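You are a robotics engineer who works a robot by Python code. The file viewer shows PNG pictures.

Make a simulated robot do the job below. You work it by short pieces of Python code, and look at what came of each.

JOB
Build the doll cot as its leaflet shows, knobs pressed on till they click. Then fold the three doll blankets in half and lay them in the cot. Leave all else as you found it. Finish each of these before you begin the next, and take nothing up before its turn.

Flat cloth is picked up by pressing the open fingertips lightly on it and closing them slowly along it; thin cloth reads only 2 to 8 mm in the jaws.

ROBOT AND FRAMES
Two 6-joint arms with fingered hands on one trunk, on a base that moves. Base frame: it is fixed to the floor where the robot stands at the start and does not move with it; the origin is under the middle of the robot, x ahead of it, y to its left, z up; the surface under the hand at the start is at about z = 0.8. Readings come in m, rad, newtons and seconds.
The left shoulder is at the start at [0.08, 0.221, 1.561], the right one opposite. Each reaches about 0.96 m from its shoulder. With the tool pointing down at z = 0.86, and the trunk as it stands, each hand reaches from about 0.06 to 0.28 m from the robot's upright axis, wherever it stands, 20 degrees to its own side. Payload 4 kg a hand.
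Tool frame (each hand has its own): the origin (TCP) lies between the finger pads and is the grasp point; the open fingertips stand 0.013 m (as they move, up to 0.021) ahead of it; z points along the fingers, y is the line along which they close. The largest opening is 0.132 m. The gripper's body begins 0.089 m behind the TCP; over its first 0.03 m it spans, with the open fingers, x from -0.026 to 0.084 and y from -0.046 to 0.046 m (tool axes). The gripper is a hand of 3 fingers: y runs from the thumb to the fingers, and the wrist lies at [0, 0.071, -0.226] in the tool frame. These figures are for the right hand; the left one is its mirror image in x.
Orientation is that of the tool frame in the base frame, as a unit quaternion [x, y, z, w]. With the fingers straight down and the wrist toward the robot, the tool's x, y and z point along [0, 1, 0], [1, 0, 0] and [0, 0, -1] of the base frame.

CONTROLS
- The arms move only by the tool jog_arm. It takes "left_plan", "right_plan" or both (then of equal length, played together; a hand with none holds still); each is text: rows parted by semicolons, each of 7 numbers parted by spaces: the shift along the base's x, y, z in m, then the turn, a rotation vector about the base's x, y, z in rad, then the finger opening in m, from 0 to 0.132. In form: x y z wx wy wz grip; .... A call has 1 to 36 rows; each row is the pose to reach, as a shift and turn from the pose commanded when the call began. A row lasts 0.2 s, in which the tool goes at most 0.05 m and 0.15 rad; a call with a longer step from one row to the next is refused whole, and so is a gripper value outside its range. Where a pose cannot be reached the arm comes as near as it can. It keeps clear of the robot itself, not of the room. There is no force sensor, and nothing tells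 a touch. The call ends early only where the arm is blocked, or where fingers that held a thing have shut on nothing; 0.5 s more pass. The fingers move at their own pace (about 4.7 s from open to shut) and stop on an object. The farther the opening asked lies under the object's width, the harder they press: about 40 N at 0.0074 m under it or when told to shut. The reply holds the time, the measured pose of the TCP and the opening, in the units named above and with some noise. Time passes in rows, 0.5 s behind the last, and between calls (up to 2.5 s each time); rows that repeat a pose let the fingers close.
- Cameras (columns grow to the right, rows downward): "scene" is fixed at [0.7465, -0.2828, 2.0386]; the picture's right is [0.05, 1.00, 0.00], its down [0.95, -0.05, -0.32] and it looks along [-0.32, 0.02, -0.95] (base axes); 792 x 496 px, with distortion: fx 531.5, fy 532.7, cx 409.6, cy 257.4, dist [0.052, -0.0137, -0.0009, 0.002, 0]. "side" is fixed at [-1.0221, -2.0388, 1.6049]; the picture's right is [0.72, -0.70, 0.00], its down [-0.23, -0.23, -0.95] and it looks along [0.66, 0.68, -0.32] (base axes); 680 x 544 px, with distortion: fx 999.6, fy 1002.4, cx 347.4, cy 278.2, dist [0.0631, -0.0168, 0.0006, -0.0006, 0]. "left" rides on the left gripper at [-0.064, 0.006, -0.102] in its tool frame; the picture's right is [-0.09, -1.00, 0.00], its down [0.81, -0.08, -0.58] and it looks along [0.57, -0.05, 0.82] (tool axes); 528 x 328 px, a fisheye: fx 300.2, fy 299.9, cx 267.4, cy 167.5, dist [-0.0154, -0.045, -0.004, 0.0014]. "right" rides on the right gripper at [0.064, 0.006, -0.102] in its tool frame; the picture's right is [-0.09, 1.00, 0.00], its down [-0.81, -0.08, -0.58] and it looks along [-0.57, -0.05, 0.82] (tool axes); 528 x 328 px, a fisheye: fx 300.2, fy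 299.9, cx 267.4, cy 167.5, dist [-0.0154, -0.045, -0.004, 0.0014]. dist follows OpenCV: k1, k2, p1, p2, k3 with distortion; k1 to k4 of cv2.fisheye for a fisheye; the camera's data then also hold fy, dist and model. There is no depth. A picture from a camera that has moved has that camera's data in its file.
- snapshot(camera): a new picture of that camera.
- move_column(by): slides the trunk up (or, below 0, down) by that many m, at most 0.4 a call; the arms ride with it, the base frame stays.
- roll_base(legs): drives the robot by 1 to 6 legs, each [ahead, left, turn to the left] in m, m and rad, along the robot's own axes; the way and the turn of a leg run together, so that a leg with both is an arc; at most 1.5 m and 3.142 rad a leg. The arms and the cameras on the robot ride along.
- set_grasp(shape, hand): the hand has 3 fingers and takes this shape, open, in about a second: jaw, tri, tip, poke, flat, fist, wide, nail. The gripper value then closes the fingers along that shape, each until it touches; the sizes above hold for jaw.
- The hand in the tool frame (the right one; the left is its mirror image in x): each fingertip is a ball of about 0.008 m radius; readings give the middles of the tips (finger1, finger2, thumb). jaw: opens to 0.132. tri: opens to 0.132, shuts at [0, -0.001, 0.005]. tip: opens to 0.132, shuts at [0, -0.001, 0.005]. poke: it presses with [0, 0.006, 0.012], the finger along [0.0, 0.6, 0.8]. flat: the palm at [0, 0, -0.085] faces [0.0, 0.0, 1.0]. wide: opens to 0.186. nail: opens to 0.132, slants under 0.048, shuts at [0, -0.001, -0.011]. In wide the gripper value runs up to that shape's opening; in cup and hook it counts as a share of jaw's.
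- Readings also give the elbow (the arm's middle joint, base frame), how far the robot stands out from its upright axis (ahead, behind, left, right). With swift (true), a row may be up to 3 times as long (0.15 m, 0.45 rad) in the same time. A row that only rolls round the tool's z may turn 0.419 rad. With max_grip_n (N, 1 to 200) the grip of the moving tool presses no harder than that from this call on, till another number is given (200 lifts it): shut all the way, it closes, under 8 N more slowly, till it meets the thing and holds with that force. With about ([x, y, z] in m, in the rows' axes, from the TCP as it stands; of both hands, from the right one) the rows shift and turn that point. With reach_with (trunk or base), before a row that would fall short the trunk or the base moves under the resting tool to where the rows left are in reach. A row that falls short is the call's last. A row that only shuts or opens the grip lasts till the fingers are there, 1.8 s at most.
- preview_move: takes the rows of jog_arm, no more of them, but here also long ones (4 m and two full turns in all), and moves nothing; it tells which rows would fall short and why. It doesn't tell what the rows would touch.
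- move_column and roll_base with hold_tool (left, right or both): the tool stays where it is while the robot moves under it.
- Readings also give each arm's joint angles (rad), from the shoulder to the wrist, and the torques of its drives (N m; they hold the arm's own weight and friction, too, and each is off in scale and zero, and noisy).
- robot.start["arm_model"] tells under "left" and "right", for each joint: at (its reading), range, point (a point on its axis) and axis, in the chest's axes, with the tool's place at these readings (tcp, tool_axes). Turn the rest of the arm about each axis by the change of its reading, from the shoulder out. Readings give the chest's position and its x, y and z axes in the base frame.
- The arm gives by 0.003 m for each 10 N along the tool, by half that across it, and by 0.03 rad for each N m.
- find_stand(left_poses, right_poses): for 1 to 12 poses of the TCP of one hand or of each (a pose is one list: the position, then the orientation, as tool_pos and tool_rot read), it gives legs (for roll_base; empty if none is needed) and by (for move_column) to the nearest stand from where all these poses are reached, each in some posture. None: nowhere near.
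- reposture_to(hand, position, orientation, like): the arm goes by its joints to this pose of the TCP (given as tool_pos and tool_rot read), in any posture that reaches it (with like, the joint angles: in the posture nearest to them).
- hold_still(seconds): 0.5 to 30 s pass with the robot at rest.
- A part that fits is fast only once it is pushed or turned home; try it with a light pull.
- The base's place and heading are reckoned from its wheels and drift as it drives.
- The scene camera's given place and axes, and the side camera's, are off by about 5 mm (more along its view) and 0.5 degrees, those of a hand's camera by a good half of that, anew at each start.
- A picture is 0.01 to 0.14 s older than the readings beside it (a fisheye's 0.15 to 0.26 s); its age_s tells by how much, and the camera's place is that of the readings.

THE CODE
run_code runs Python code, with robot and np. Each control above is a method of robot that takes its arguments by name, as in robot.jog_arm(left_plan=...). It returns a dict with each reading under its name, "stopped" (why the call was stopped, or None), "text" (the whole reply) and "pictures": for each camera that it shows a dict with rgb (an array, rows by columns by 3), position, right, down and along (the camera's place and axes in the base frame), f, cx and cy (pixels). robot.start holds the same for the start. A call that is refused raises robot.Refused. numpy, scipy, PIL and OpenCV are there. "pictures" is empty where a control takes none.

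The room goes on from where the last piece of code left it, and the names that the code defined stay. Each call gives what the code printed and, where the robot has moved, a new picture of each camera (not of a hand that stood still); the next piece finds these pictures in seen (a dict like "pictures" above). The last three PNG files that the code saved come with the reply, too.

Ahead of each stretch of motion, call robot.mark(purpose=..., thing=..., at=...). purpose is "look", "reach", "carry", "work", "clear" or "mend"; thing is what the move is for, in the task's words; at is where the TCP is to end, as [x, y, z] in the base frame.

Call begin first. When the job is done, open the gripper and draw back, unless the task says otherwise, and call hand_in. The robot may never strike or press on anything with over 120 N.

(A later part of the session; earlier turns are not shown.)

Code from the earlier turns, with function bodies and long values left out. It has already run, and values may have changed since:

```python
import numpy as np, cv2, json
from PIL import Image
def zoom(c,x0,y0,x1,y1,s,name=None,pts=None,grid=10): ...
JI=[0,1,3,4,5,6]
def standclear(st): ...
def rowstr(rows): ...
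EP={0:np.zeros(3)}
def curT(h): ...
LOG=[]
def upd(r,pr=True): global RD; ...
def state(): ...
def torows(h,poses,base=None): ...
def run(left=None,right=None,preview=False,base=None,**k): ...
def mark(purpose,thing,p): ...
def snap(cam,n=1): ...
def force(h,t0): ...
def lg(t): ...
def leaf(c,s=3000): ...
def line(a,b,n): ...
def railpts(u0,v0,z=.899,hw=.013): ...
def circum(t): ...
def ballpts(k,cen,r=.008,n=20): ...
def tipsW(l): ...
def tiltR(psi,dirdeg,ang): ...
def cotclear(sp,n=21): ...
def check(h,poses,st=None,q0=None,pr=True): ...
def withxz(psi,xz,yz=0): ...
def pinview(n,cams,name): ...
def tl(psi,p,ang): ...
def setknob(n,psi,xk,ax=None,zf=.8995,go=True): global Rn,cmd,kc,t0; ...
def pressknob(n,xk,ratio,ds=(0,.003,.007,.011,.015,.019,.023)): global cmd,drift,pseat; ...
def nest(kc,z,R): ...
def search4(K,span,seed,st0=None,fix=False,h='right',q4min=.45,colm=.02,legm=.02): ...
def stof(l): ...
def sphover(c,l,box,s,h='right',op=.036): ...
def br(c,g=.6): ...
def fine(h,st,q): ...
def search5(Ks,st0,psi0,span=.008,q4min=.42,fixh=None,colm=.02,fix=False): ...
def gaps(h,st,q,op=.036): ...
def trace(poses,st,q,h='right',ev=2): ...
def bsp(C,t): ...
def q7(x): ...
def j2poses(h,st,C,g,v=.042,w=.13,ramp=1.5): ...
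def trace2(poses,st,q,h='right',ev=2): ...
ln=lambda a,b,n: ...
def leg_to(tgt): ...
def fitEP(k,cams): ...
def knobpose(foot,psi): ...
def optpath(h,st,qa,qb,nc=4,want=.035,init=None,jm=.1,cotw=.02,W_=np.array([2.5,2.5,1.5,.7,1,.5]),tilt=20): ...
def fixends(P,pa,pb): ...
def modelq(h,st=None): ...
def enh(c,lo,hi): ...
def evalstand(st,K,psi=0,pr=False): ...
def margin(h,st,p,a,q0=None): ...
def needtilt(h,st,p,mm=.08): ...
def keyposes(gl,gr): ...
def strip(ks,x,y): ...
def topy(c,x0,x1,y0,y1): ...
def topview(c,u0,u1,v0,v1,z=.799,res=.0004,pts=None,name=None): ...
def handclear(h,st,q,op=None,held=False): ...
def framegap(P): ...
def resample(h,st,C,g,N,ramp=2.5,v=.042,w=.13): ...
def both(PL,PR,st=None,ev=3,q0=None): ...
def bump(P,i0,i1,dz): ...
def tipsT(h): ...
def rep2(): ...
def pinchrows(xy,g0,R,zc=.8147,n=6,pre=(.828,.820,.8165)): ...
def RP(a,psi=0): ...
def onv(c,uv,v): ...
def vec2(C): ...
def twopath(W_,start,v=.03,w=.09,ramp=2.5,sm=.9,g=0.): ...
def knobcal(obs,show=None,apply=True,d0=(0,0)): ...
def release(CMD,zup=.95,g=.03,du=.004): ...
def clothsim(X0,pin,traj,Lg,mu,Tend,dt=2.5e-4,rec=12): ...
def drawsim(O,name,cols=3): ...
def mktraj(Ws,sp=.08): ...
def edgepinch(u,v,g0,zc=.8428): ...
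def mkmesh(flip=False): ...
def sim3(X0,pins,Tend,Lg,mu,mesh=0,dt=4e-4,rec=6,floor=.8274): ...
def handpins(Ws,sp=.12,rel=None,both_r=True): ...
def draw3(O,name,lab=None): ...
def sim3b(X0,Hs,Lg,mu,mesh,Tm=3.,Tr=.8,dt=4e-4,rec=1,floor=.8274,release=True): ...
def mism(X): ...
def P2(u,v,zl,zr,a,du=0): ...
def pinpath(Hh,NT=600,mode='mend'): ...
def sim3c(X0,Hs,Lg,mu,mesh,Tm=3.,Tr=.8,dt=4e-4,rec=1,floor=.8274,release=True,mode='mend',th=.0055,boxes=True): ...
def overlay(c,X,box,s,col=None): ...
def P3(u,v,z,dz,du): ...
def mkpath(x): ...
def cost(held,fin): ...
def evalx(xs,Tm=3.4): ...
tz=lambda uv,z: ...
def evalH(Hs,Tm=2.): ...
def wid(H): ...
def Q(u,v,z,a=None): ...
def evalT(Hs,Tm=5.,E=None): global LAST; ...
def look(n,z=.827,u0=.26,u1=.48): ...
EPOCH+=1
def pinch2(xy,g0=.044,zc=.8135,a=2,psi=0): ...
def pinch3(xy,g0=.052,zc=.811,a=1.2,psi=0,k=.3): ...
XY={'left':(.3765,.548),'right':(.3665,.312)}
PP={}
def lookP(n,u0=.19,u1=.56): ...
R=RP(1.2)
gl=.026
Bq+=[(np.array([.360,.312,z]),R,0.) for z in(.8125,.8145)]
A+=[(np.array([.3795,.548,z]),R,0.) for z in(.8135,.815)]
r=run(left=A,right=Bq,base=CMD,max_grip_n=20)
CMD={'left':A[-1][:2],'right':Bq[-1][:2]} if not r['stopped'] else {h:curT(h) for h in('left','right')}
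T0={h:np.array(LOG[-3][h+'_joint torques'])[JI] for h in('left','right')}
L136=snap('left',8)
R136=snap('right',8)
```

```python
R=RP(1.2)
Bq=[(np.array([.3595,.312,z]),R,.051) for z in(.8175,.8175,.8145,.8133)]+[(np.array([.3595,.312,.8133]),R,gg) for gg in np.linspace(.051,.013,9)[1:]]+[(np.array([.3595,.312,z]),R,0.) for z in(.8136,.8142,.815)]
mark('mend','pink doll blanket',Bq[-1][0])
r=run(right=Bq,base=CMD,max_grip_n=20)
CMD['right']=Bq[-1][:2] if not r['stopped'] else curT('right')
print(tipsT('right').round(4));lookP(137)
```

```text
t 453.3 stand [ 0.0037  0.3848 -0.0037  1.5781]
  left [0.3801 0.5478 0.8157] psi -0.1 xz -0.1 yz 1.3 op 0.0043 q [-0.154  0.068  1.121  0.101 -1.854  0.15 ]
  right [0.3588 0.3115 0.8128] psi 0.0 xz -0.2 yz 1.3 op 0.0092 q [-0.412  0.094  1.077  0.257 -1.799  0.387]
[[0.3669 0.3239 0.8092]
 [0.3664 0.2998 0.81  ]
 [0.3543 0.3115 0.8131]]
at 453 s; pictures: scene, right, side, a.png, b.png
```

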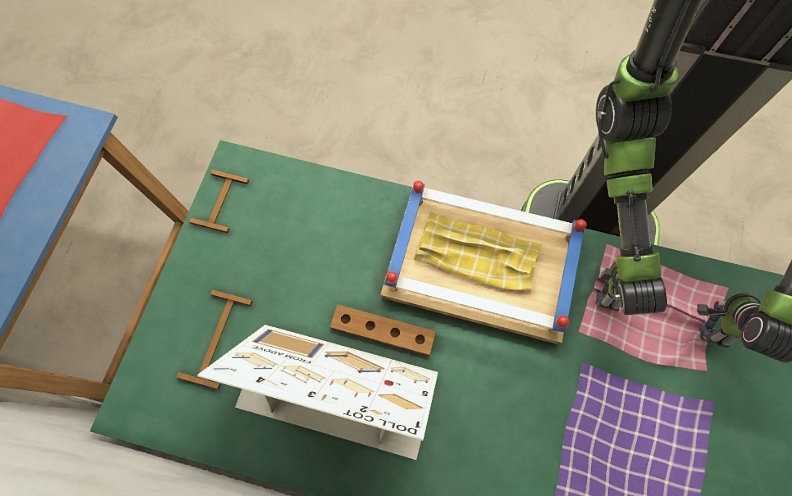

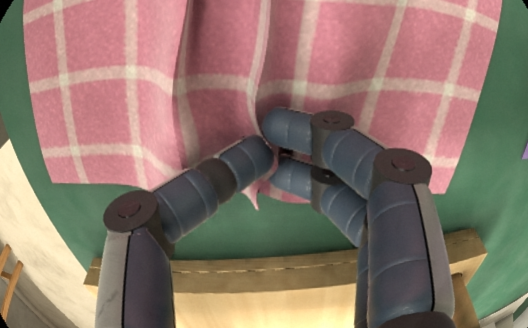

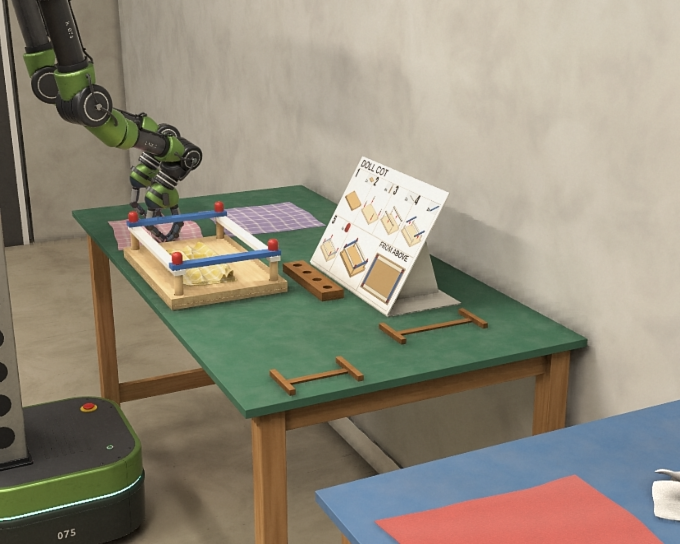

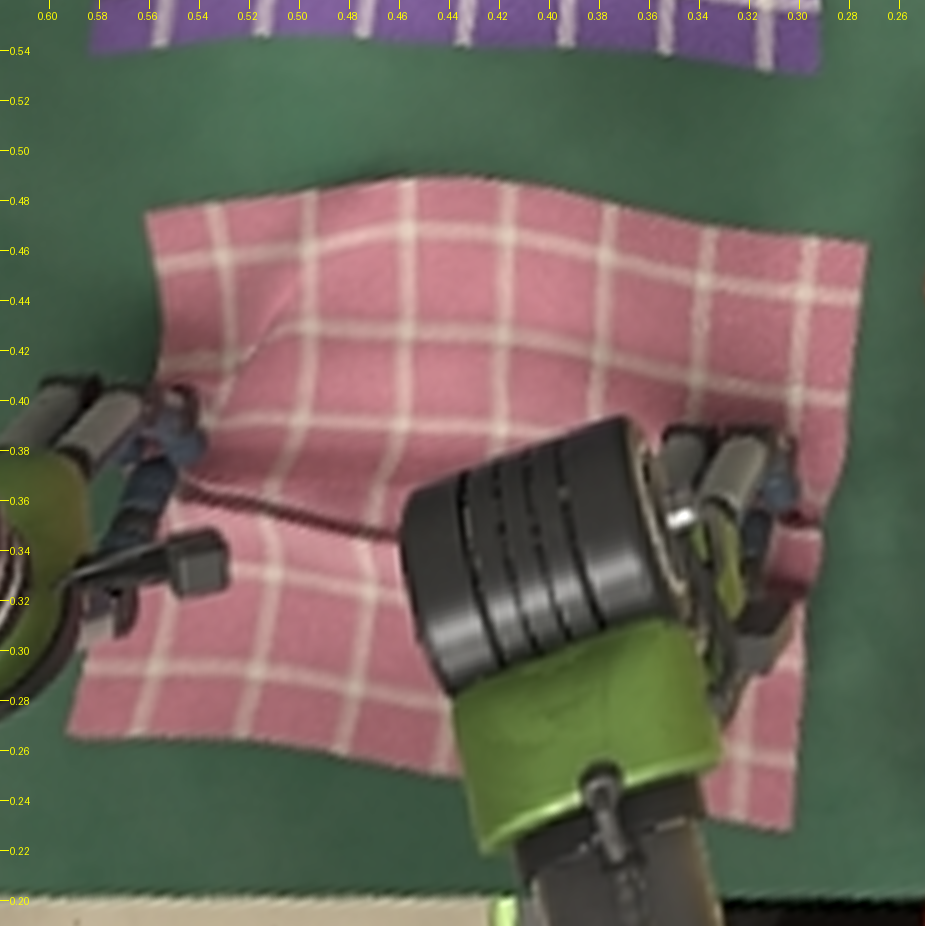

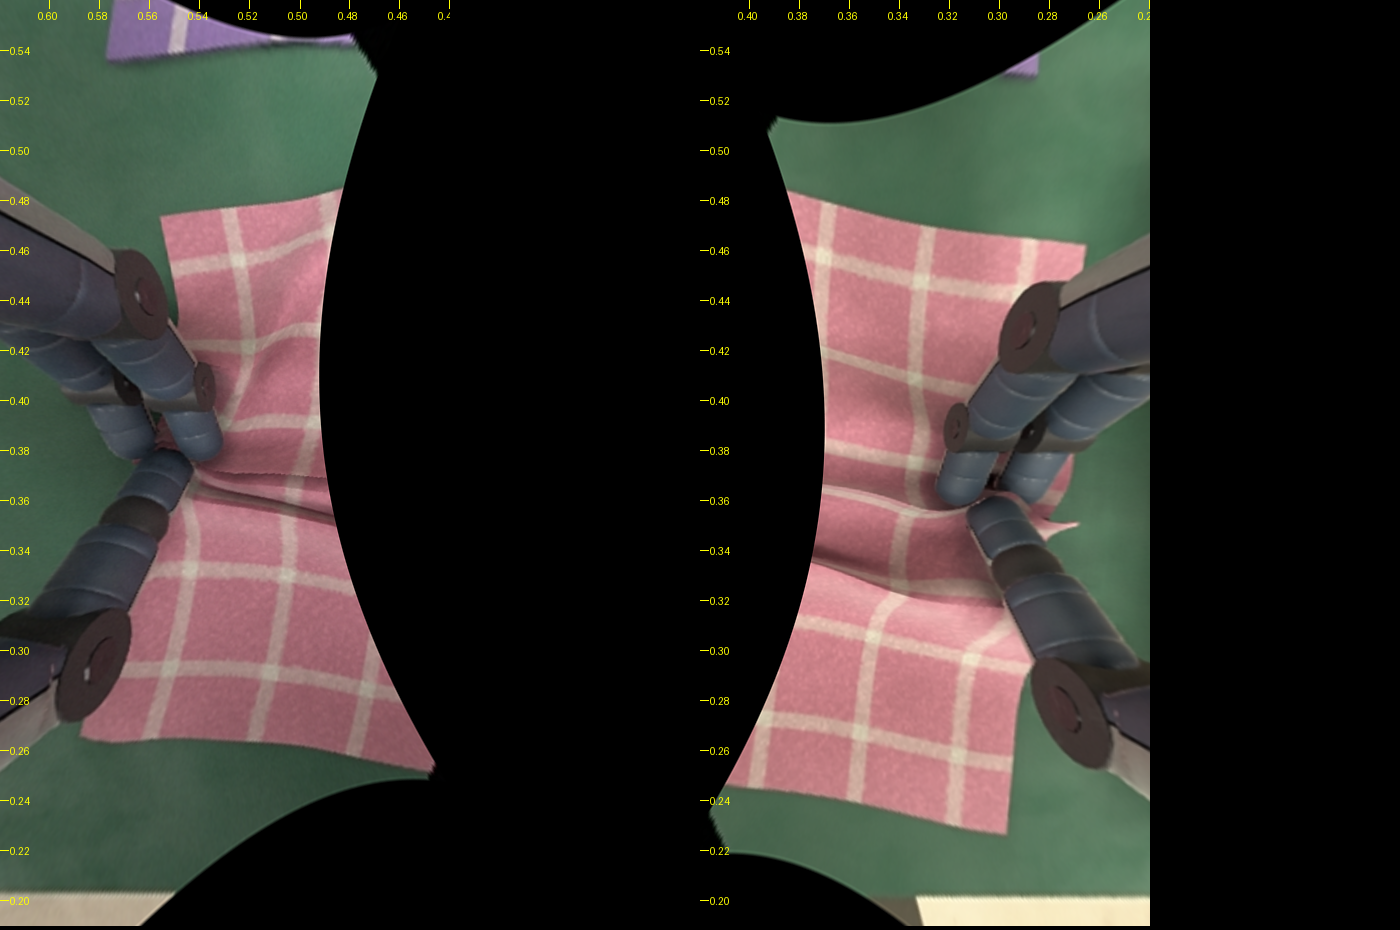

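```python
x=vec2(CMD);print(x)
up=twopath([(.366,.428,.86,.86,8,.1175,.004),(.358,.42,.915,.915,17,.1175,0)],CMD,v=.024,w=.08,ramp=1.5)
q=both(up['left'],up['right'],ev=0)
mark('work','pink doll blanket',up['left'][-1][0])
r=run(left=up['left'],right=up['right'],base=CMD)
for h in up: CMD[h]=up[h][-1][:2] if not r['stopped'] else curT(h)
lookP(138);S138=snap('side',10);zoom(S138,85,150,235,270,7,'c.png',grid=0)
```

```text
[0.3695 0.43   0.815  0.815  1.2    0.118  0.01   0.    ]
{'aa': 0.065, 'frame': 0.058, 'leaf': 0.393, 'm': 0.088, 'e': 0.0}
t 455.2 stand [ 0.0033  0.3848 -0.0037  1.5781]
  left [0.3583 0.5377 0.9147] psi -0.1 xz 0.1 yz 16.8 op 0.004 q [-0.237 -0.246  1.772  0.098 -1.916  0.255]
  right [0.3576 0.3017 0.9125] psi 0.1 xz -0.1 yz 17.1 op 0.0077 q [-0.468 -0.18   1.707  0.182 -1.883  0.49 ]
at 455 s; pictures: scene, right, left, side, a.png, b.png, c.png
```

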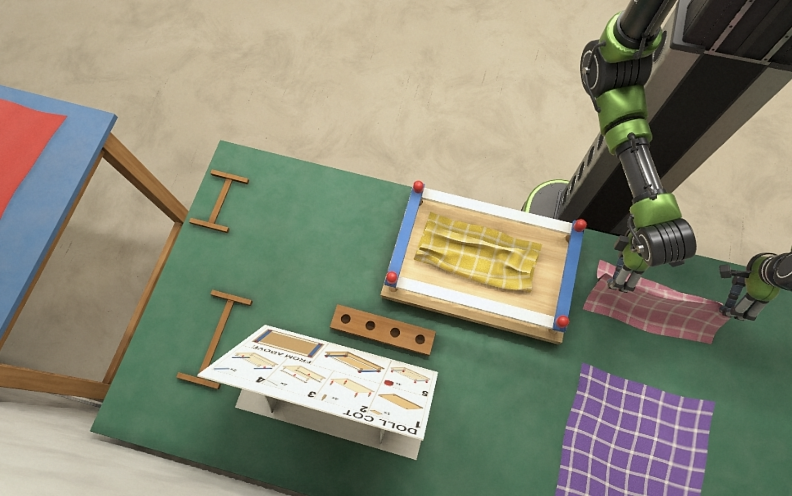

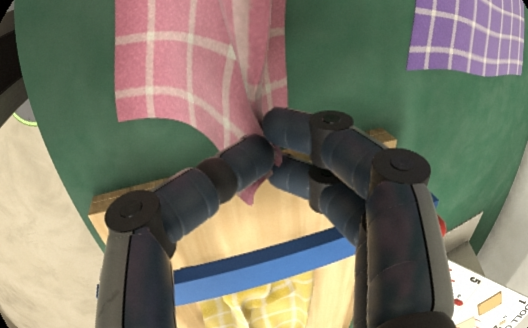

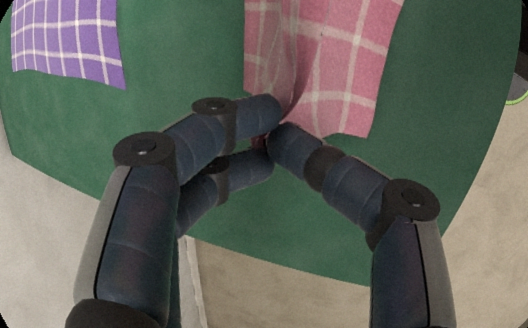

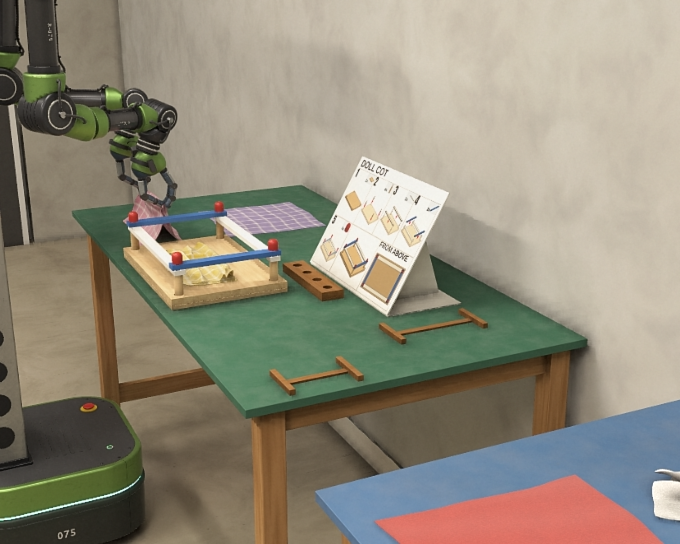

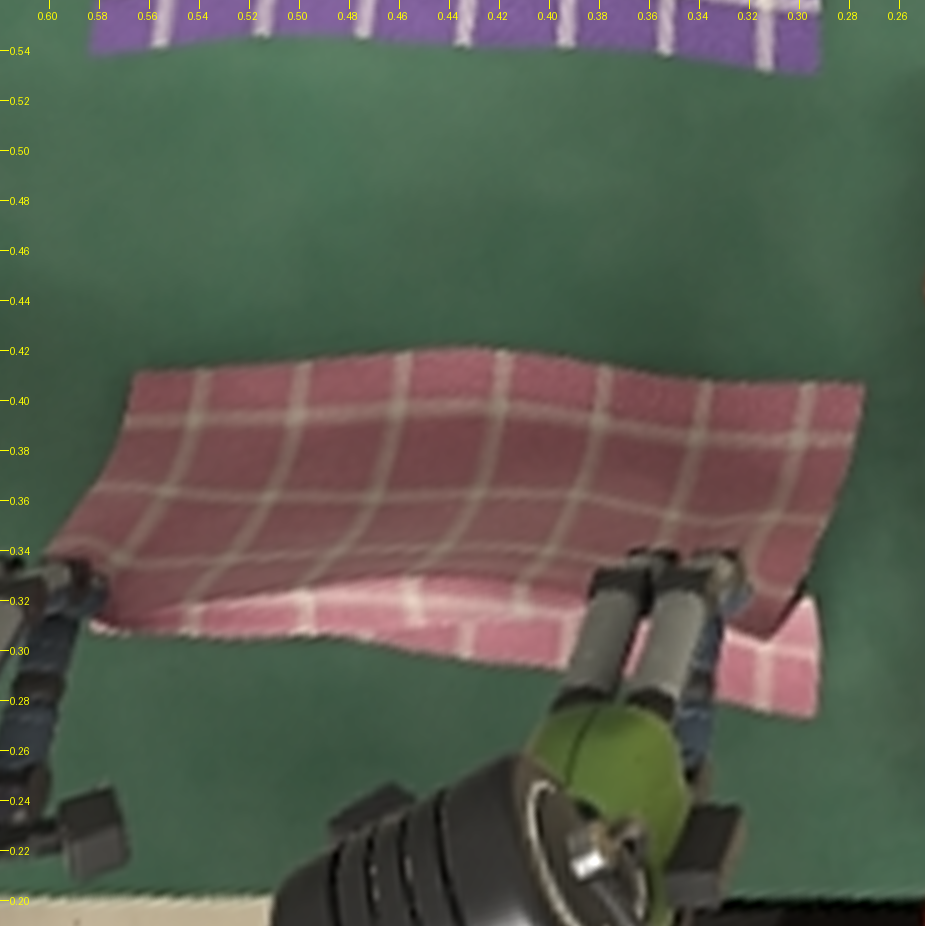

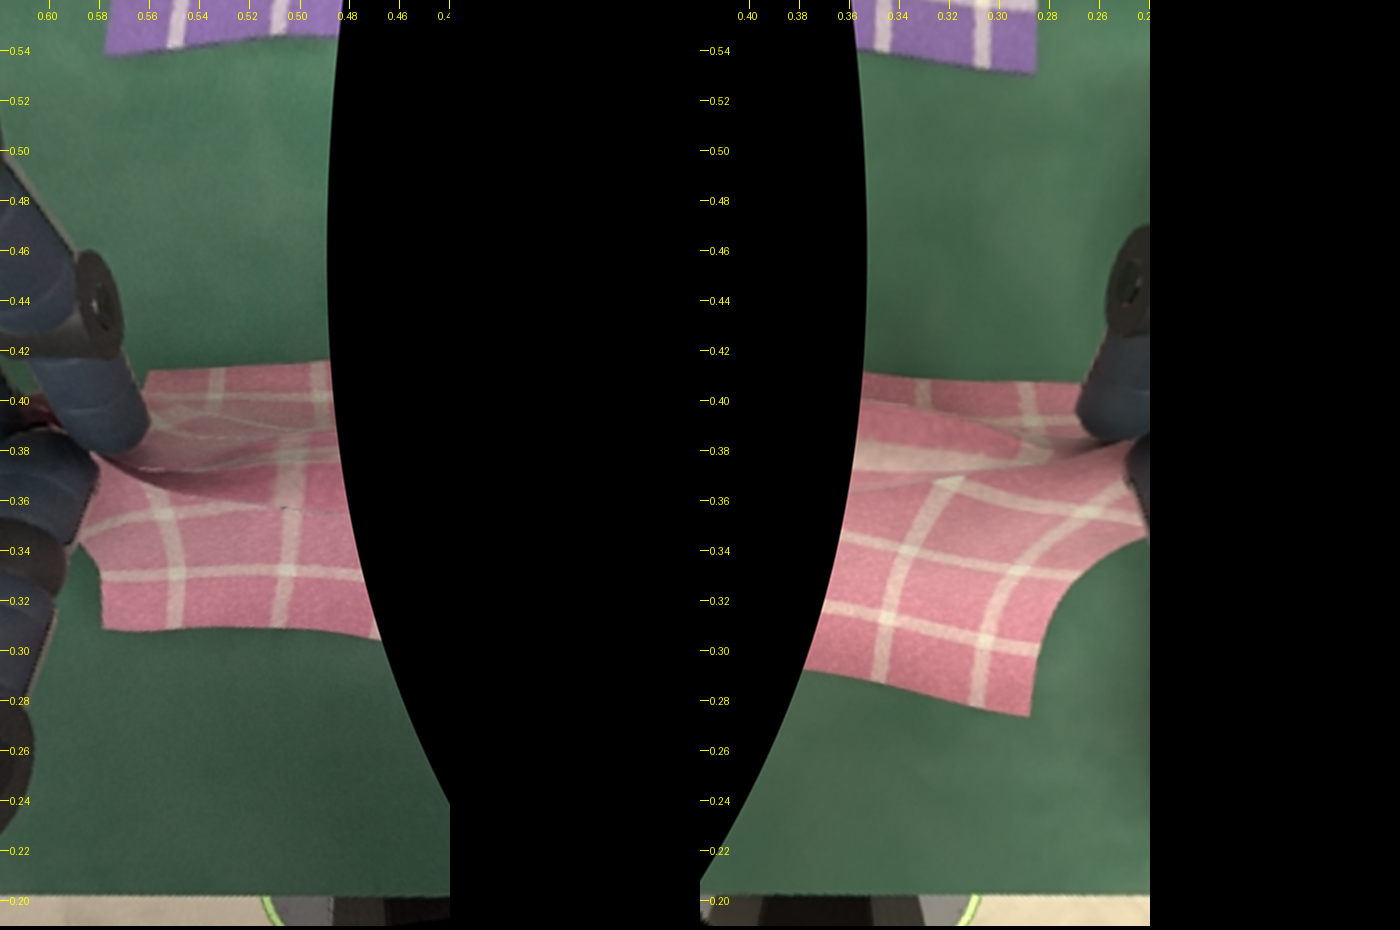

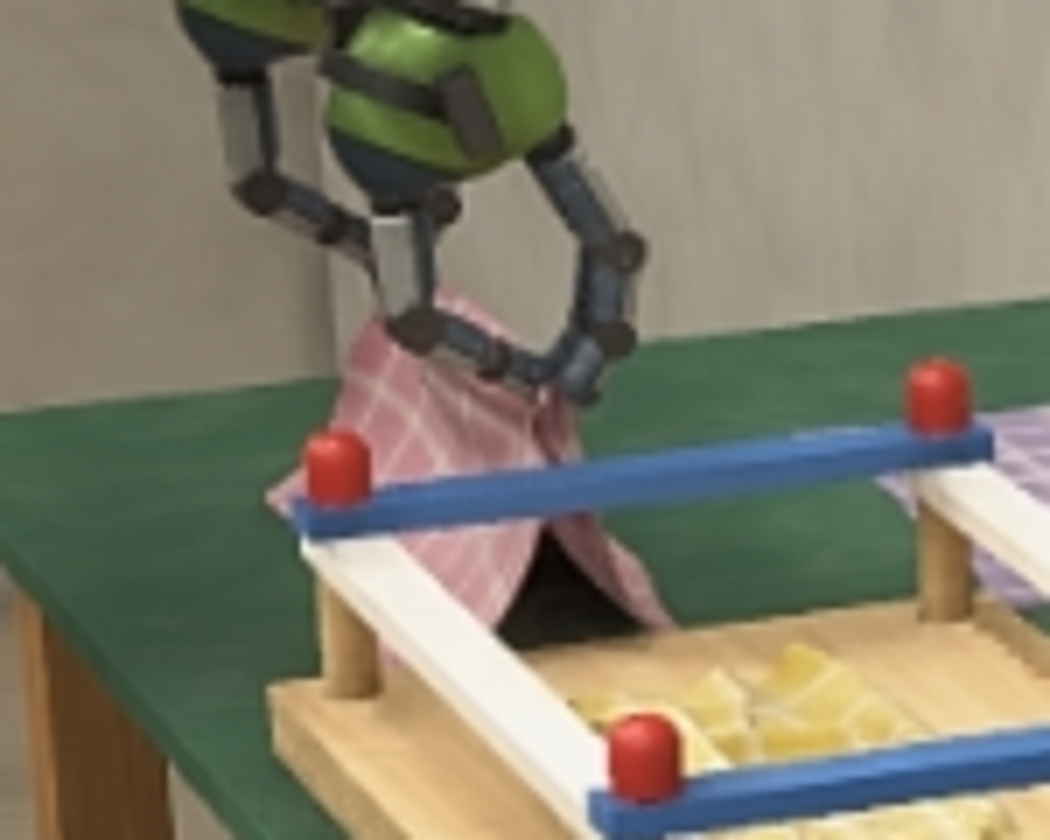

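```python
up=twopath([(.365,.416,.99,.995,31,.1175,0),(.385,.392,1.065,1.073,43,.1175,0)],CMD,v=.026,w=.09,ramp=1.8)
q=both(up['left'],up['right'],ev=2)
t=robot.preview_move(left_plan=rowstr(torows('left',up['left'],CMD['left'])),right_plan=rowstr(torows('right',up['right'],CMD['right'])))['text']
print([l for l in t.split('\n') if 'fingertips' not in l])
if 'every row is in reach' in t:
    mark('carry','pink doll blanket',up['left'][-1][0])
    r=run(left=up['left'],right=up['right'],base=CMD)
    for h in up: CMD[h]=up[h][-1][:2] if not r['stopped'] else curT(h)
    S139=snap('side',10);D139=snap('scene',6);zoom(S139,85,130,235,270,7,'c.png',grid=10)
    topview(D139,.15,.56,.2,.66,z=.801,res=.0005,name='a.png')
```

```text
0 | [0.359 0.537 0.922] psi 0.0 xz 0.0 yz 18.3 m0.10 q4 1.80 fr 0.258 | [0.359 0.302 0.922] psi 0.0 xz 0.0 yz 18.3 m0.12 q4 1.74 fr 0.061 aa 0.065
 2 | [0.363 0.534 0.968] psi 0.0 xz 0.0 yz 26.8 m0.14 q4 1.99 fr 0.270 | [0.363 0.299 0.971] psi 0.0 xz 0.0 yz 26.8 m0.13 q4 1.94 fr 0.087 aa 0.065
 4 | [0.372 0.525 1.016] psi 0.0 xz 0.0 yz 35.1 m0.18 q4 2.14 fr 0.284 | [0.372 0.29  1.022] psi 0.0 xz 0.0 yz 35.1 m0.15 q4 2.12 fr 0.122 aa 0.065
 6 | [0.383 0.512 1.059] psi 0.0 xz 0.0 yz 42.0 m0.20 q4 2.25 fr 0.297 | [0.383 0.277 1.066] psi 0.0 xz 0.0 yz 42.0 m0.17 q4 2.25 fr 0.156 aa 0.065
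 7 | [0.385 0.51  1.065] psi 0.0 xz 0.0 yz 43.0 m0.20 q4 2.26 fr 0.299 | [0.385 0.274 1.073] psi 0.0 xz 0.0 yz 43.0 m0.17 q4 2.27 fr 0.162 aa 0.065
{'aa': 0.065, 'frame': 0.061, 'leaf': 0.416, 'm': 0.097, 'e': 0.0}
['every row is in reach']
t 457.5 stand [ 0.0021  0.3847 -0.0037  1.5781]
  left [0.3843 0.5093 1.0646] psi 0.1 xz -0.1 yz 43.1 op 0.004 q [-0.445 -0.421  2.269 -0.024 -1.799  0.442]
  right [0.3843 0.2735 1.0709] psi 0.4 xz -0.3 yz 43.0 op 0.0077 q [-0.506 -0.389  2.269 -0.03  -1.836  0.492]
at 459 s; pictures: scene, right, left, side, c.png, a.png
```

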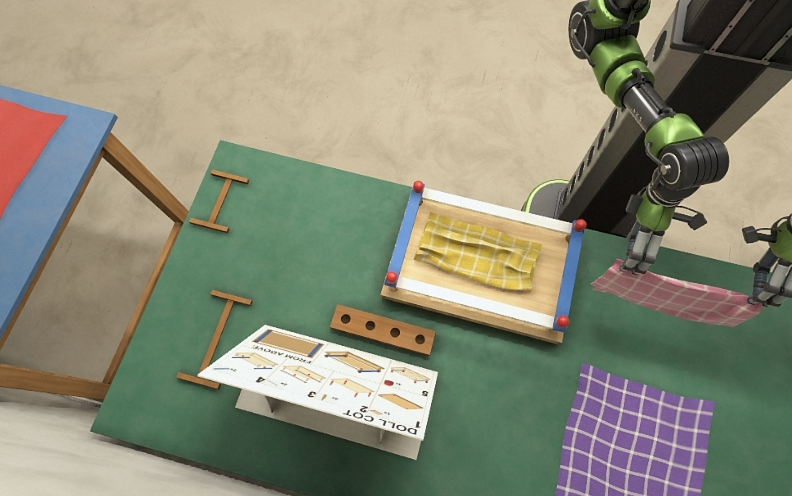

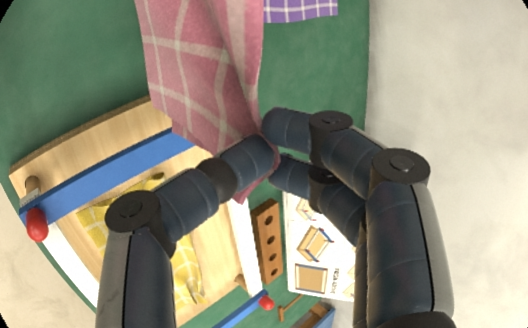

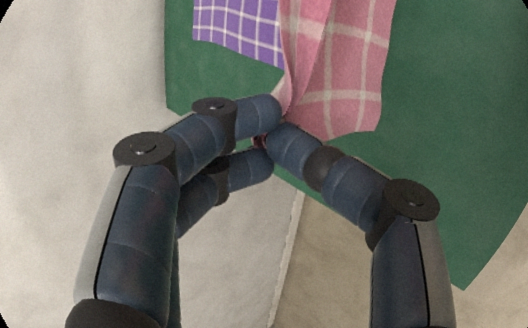

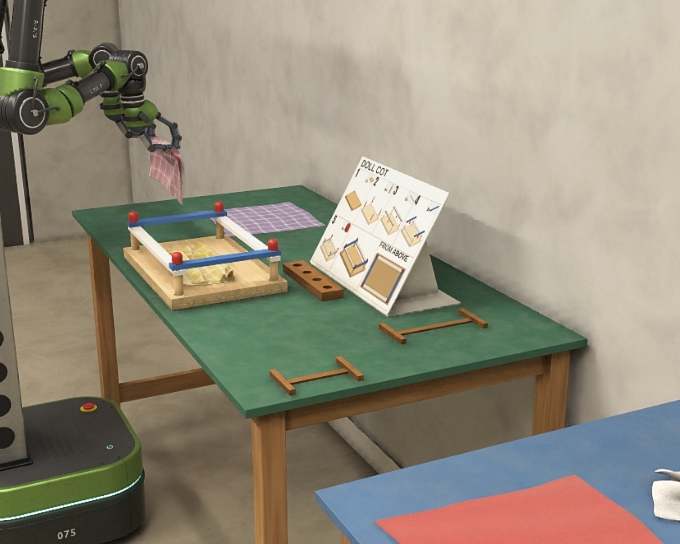

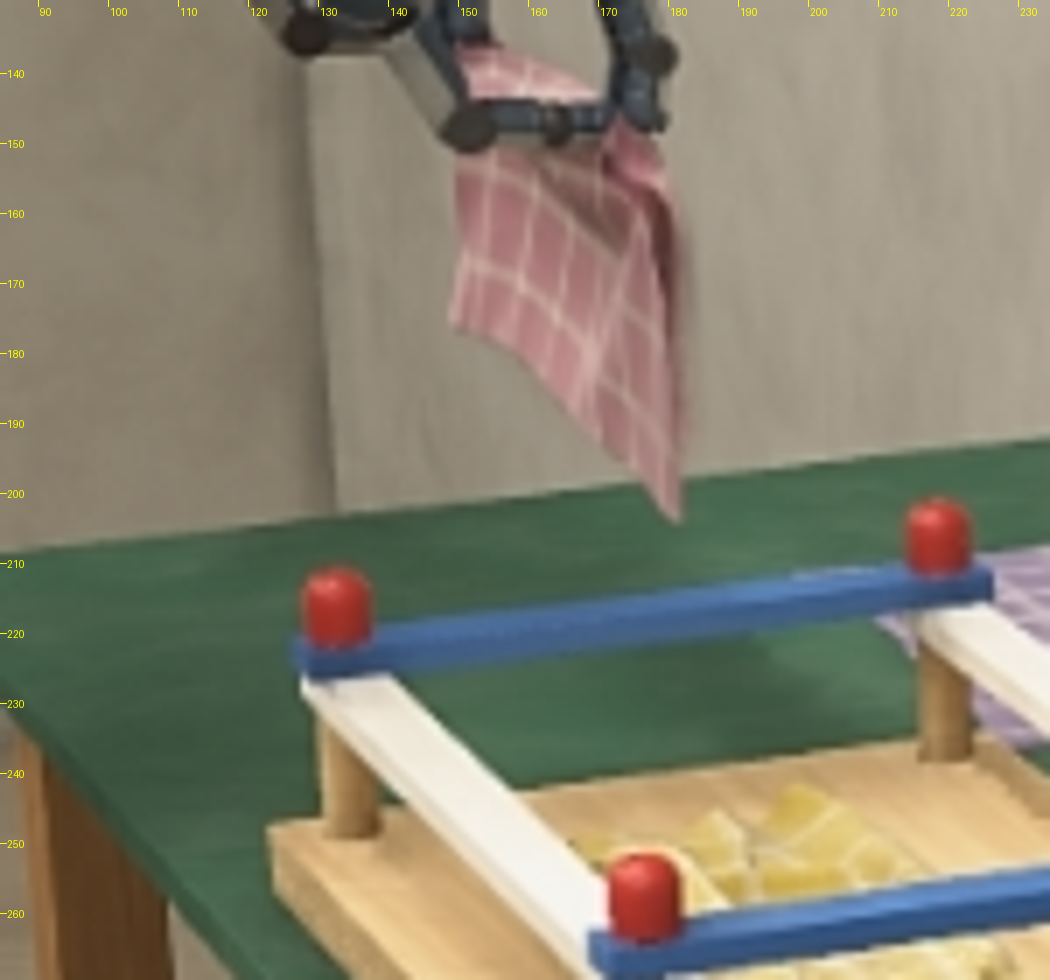

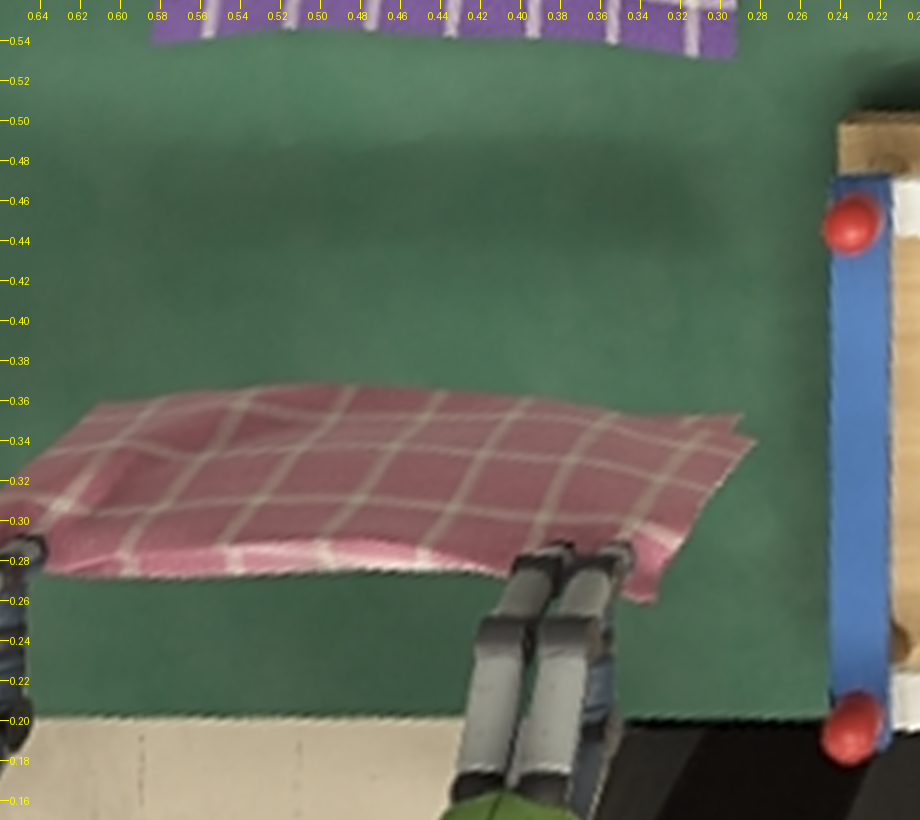

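```python
state()
D140=snap('scene',6);S140=snap('side',6)
Image.fromarray(D140['rgb']).resize((1584,992),Image.BICUBIC).save('a.png')
zoom(S140,60,130,330,330,5,'b.png',grid=0)
```

```text
t 457.5 stand [ 0.0021  0.3847 -0.0037  1.5781]
  left [0.3843 0.5093 1.0646] psi 0.1 xz -0.1 yz 43.1 op 0.004 q [-0.445 -0.421  2.269 -0.024 -1.799  0.442]
  right [0.3843 0.2735 1.0709] psi 0.4 xz -0.3 yz 43.0 op 0.0077 q [-0.506 -0.389  2.269 -0.03  -1.836  0.492]
at 462 s; pictures: a.png, b.png
```

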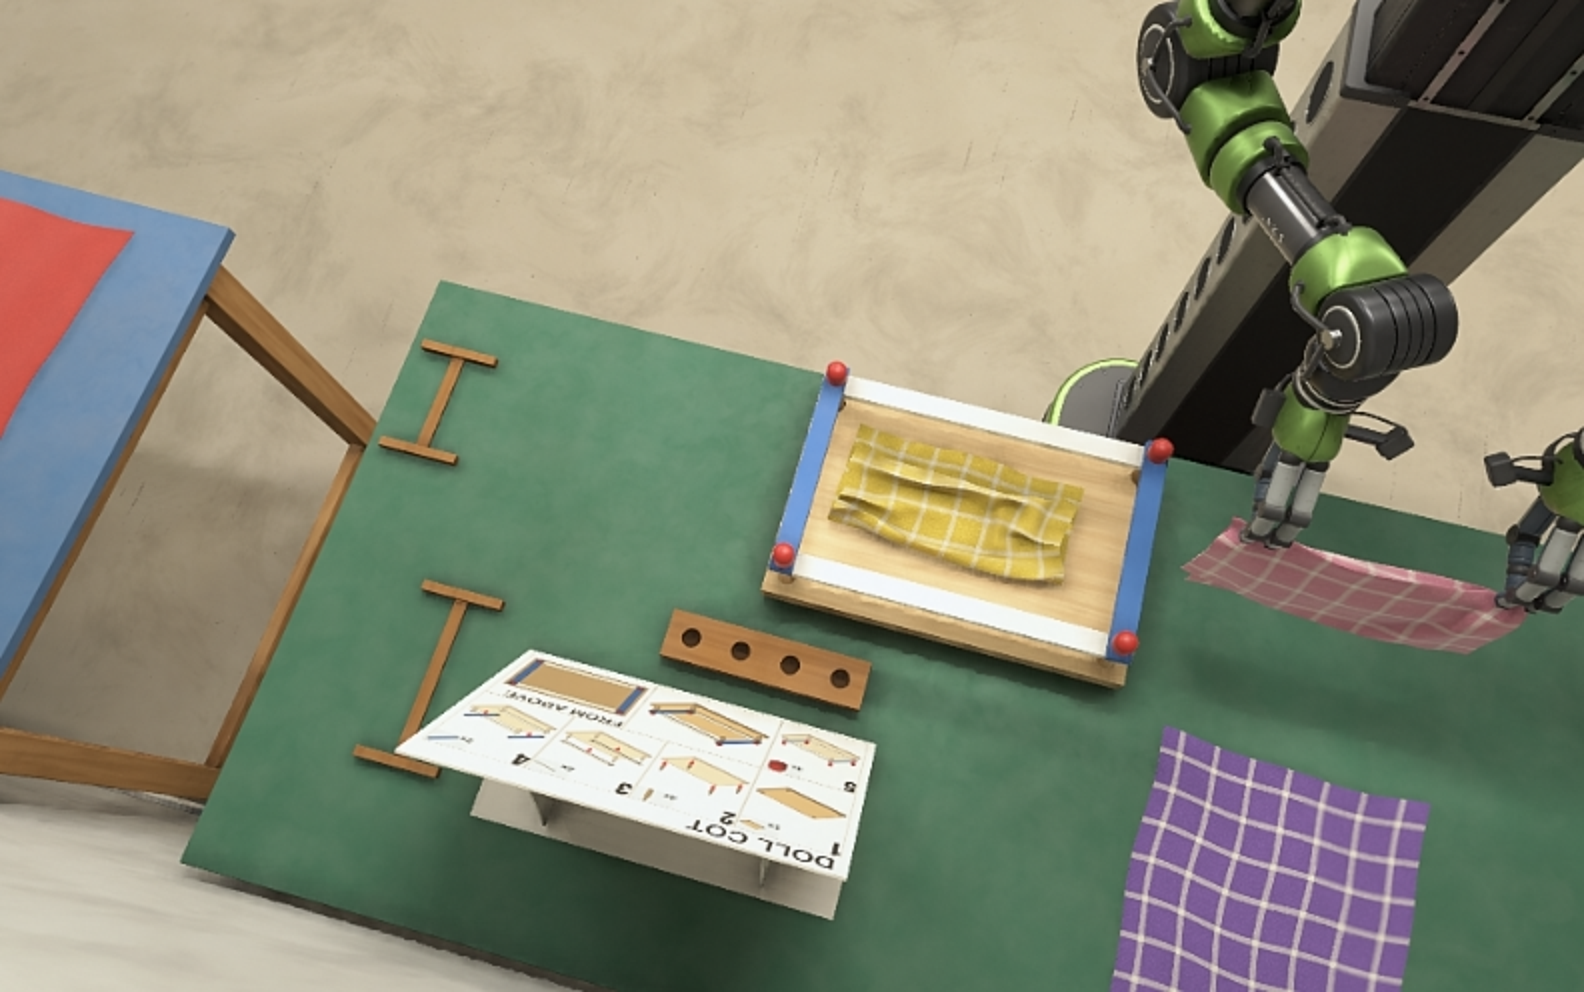

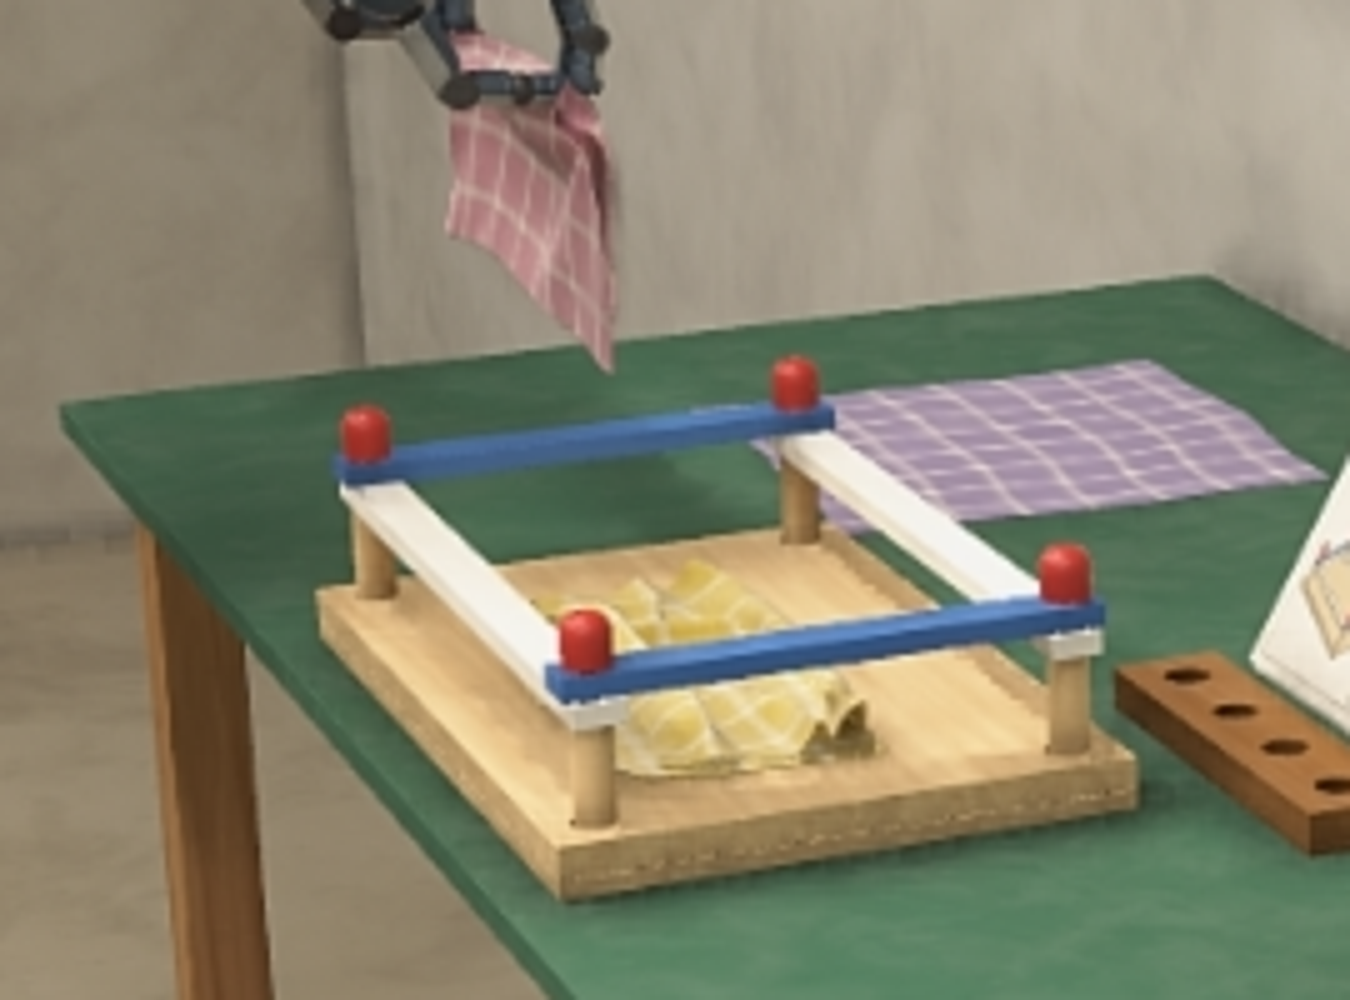

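```python
print(standclear((0,0.006,0)))
mark('carry','pink doll blanket',(0.385,-0.10,1.07))
upd(robot.roll_base(legs=[leg_to((0,0.006,0))]))
EPOCH+=1;EP[EPOCH]=EP[EPOCH-1].copy()
L141=snap('left',4);R141=snap('right',4);D141=snap('scene',8);S141=snap('side',8)
im=Image.new('RGB',(1584,656));im.paste(Image.fromarray(L141['rgb']).resize((792,492)),(0,0));im.paste(Image.fromarray(R141['rgb']).resize((792,492)),(792,0));im.save('a.png')
zoom(S141,60,130,330,330,5,'b.png',grid=0)
zoom(D141,340,130,640,380,4,'c.png',grid=0)
```

```text
(np.float64(0.255), np.float64(0.4068303463684865))
t 464.0 stand [-0.0007  0.0039 -0.0041  1.5781]
  left [0.3818 0.1315 1.0648] psi -0.1 xz 0.1 yz 43.1 op 0.0038 q [-0.44  -0.421  2.269 -0.023 -1.798  0.438]
  right [ 0.3815 -0.1035  1.0702] psi 0.1 xz -0.1 yz 42.9 op 0.0077 q [-0.513 -0.387  2.267 -0.031 -1.836  0.499]
at 465 s; pictures: scene, right, left, side, a.png, b.png, c.png
```

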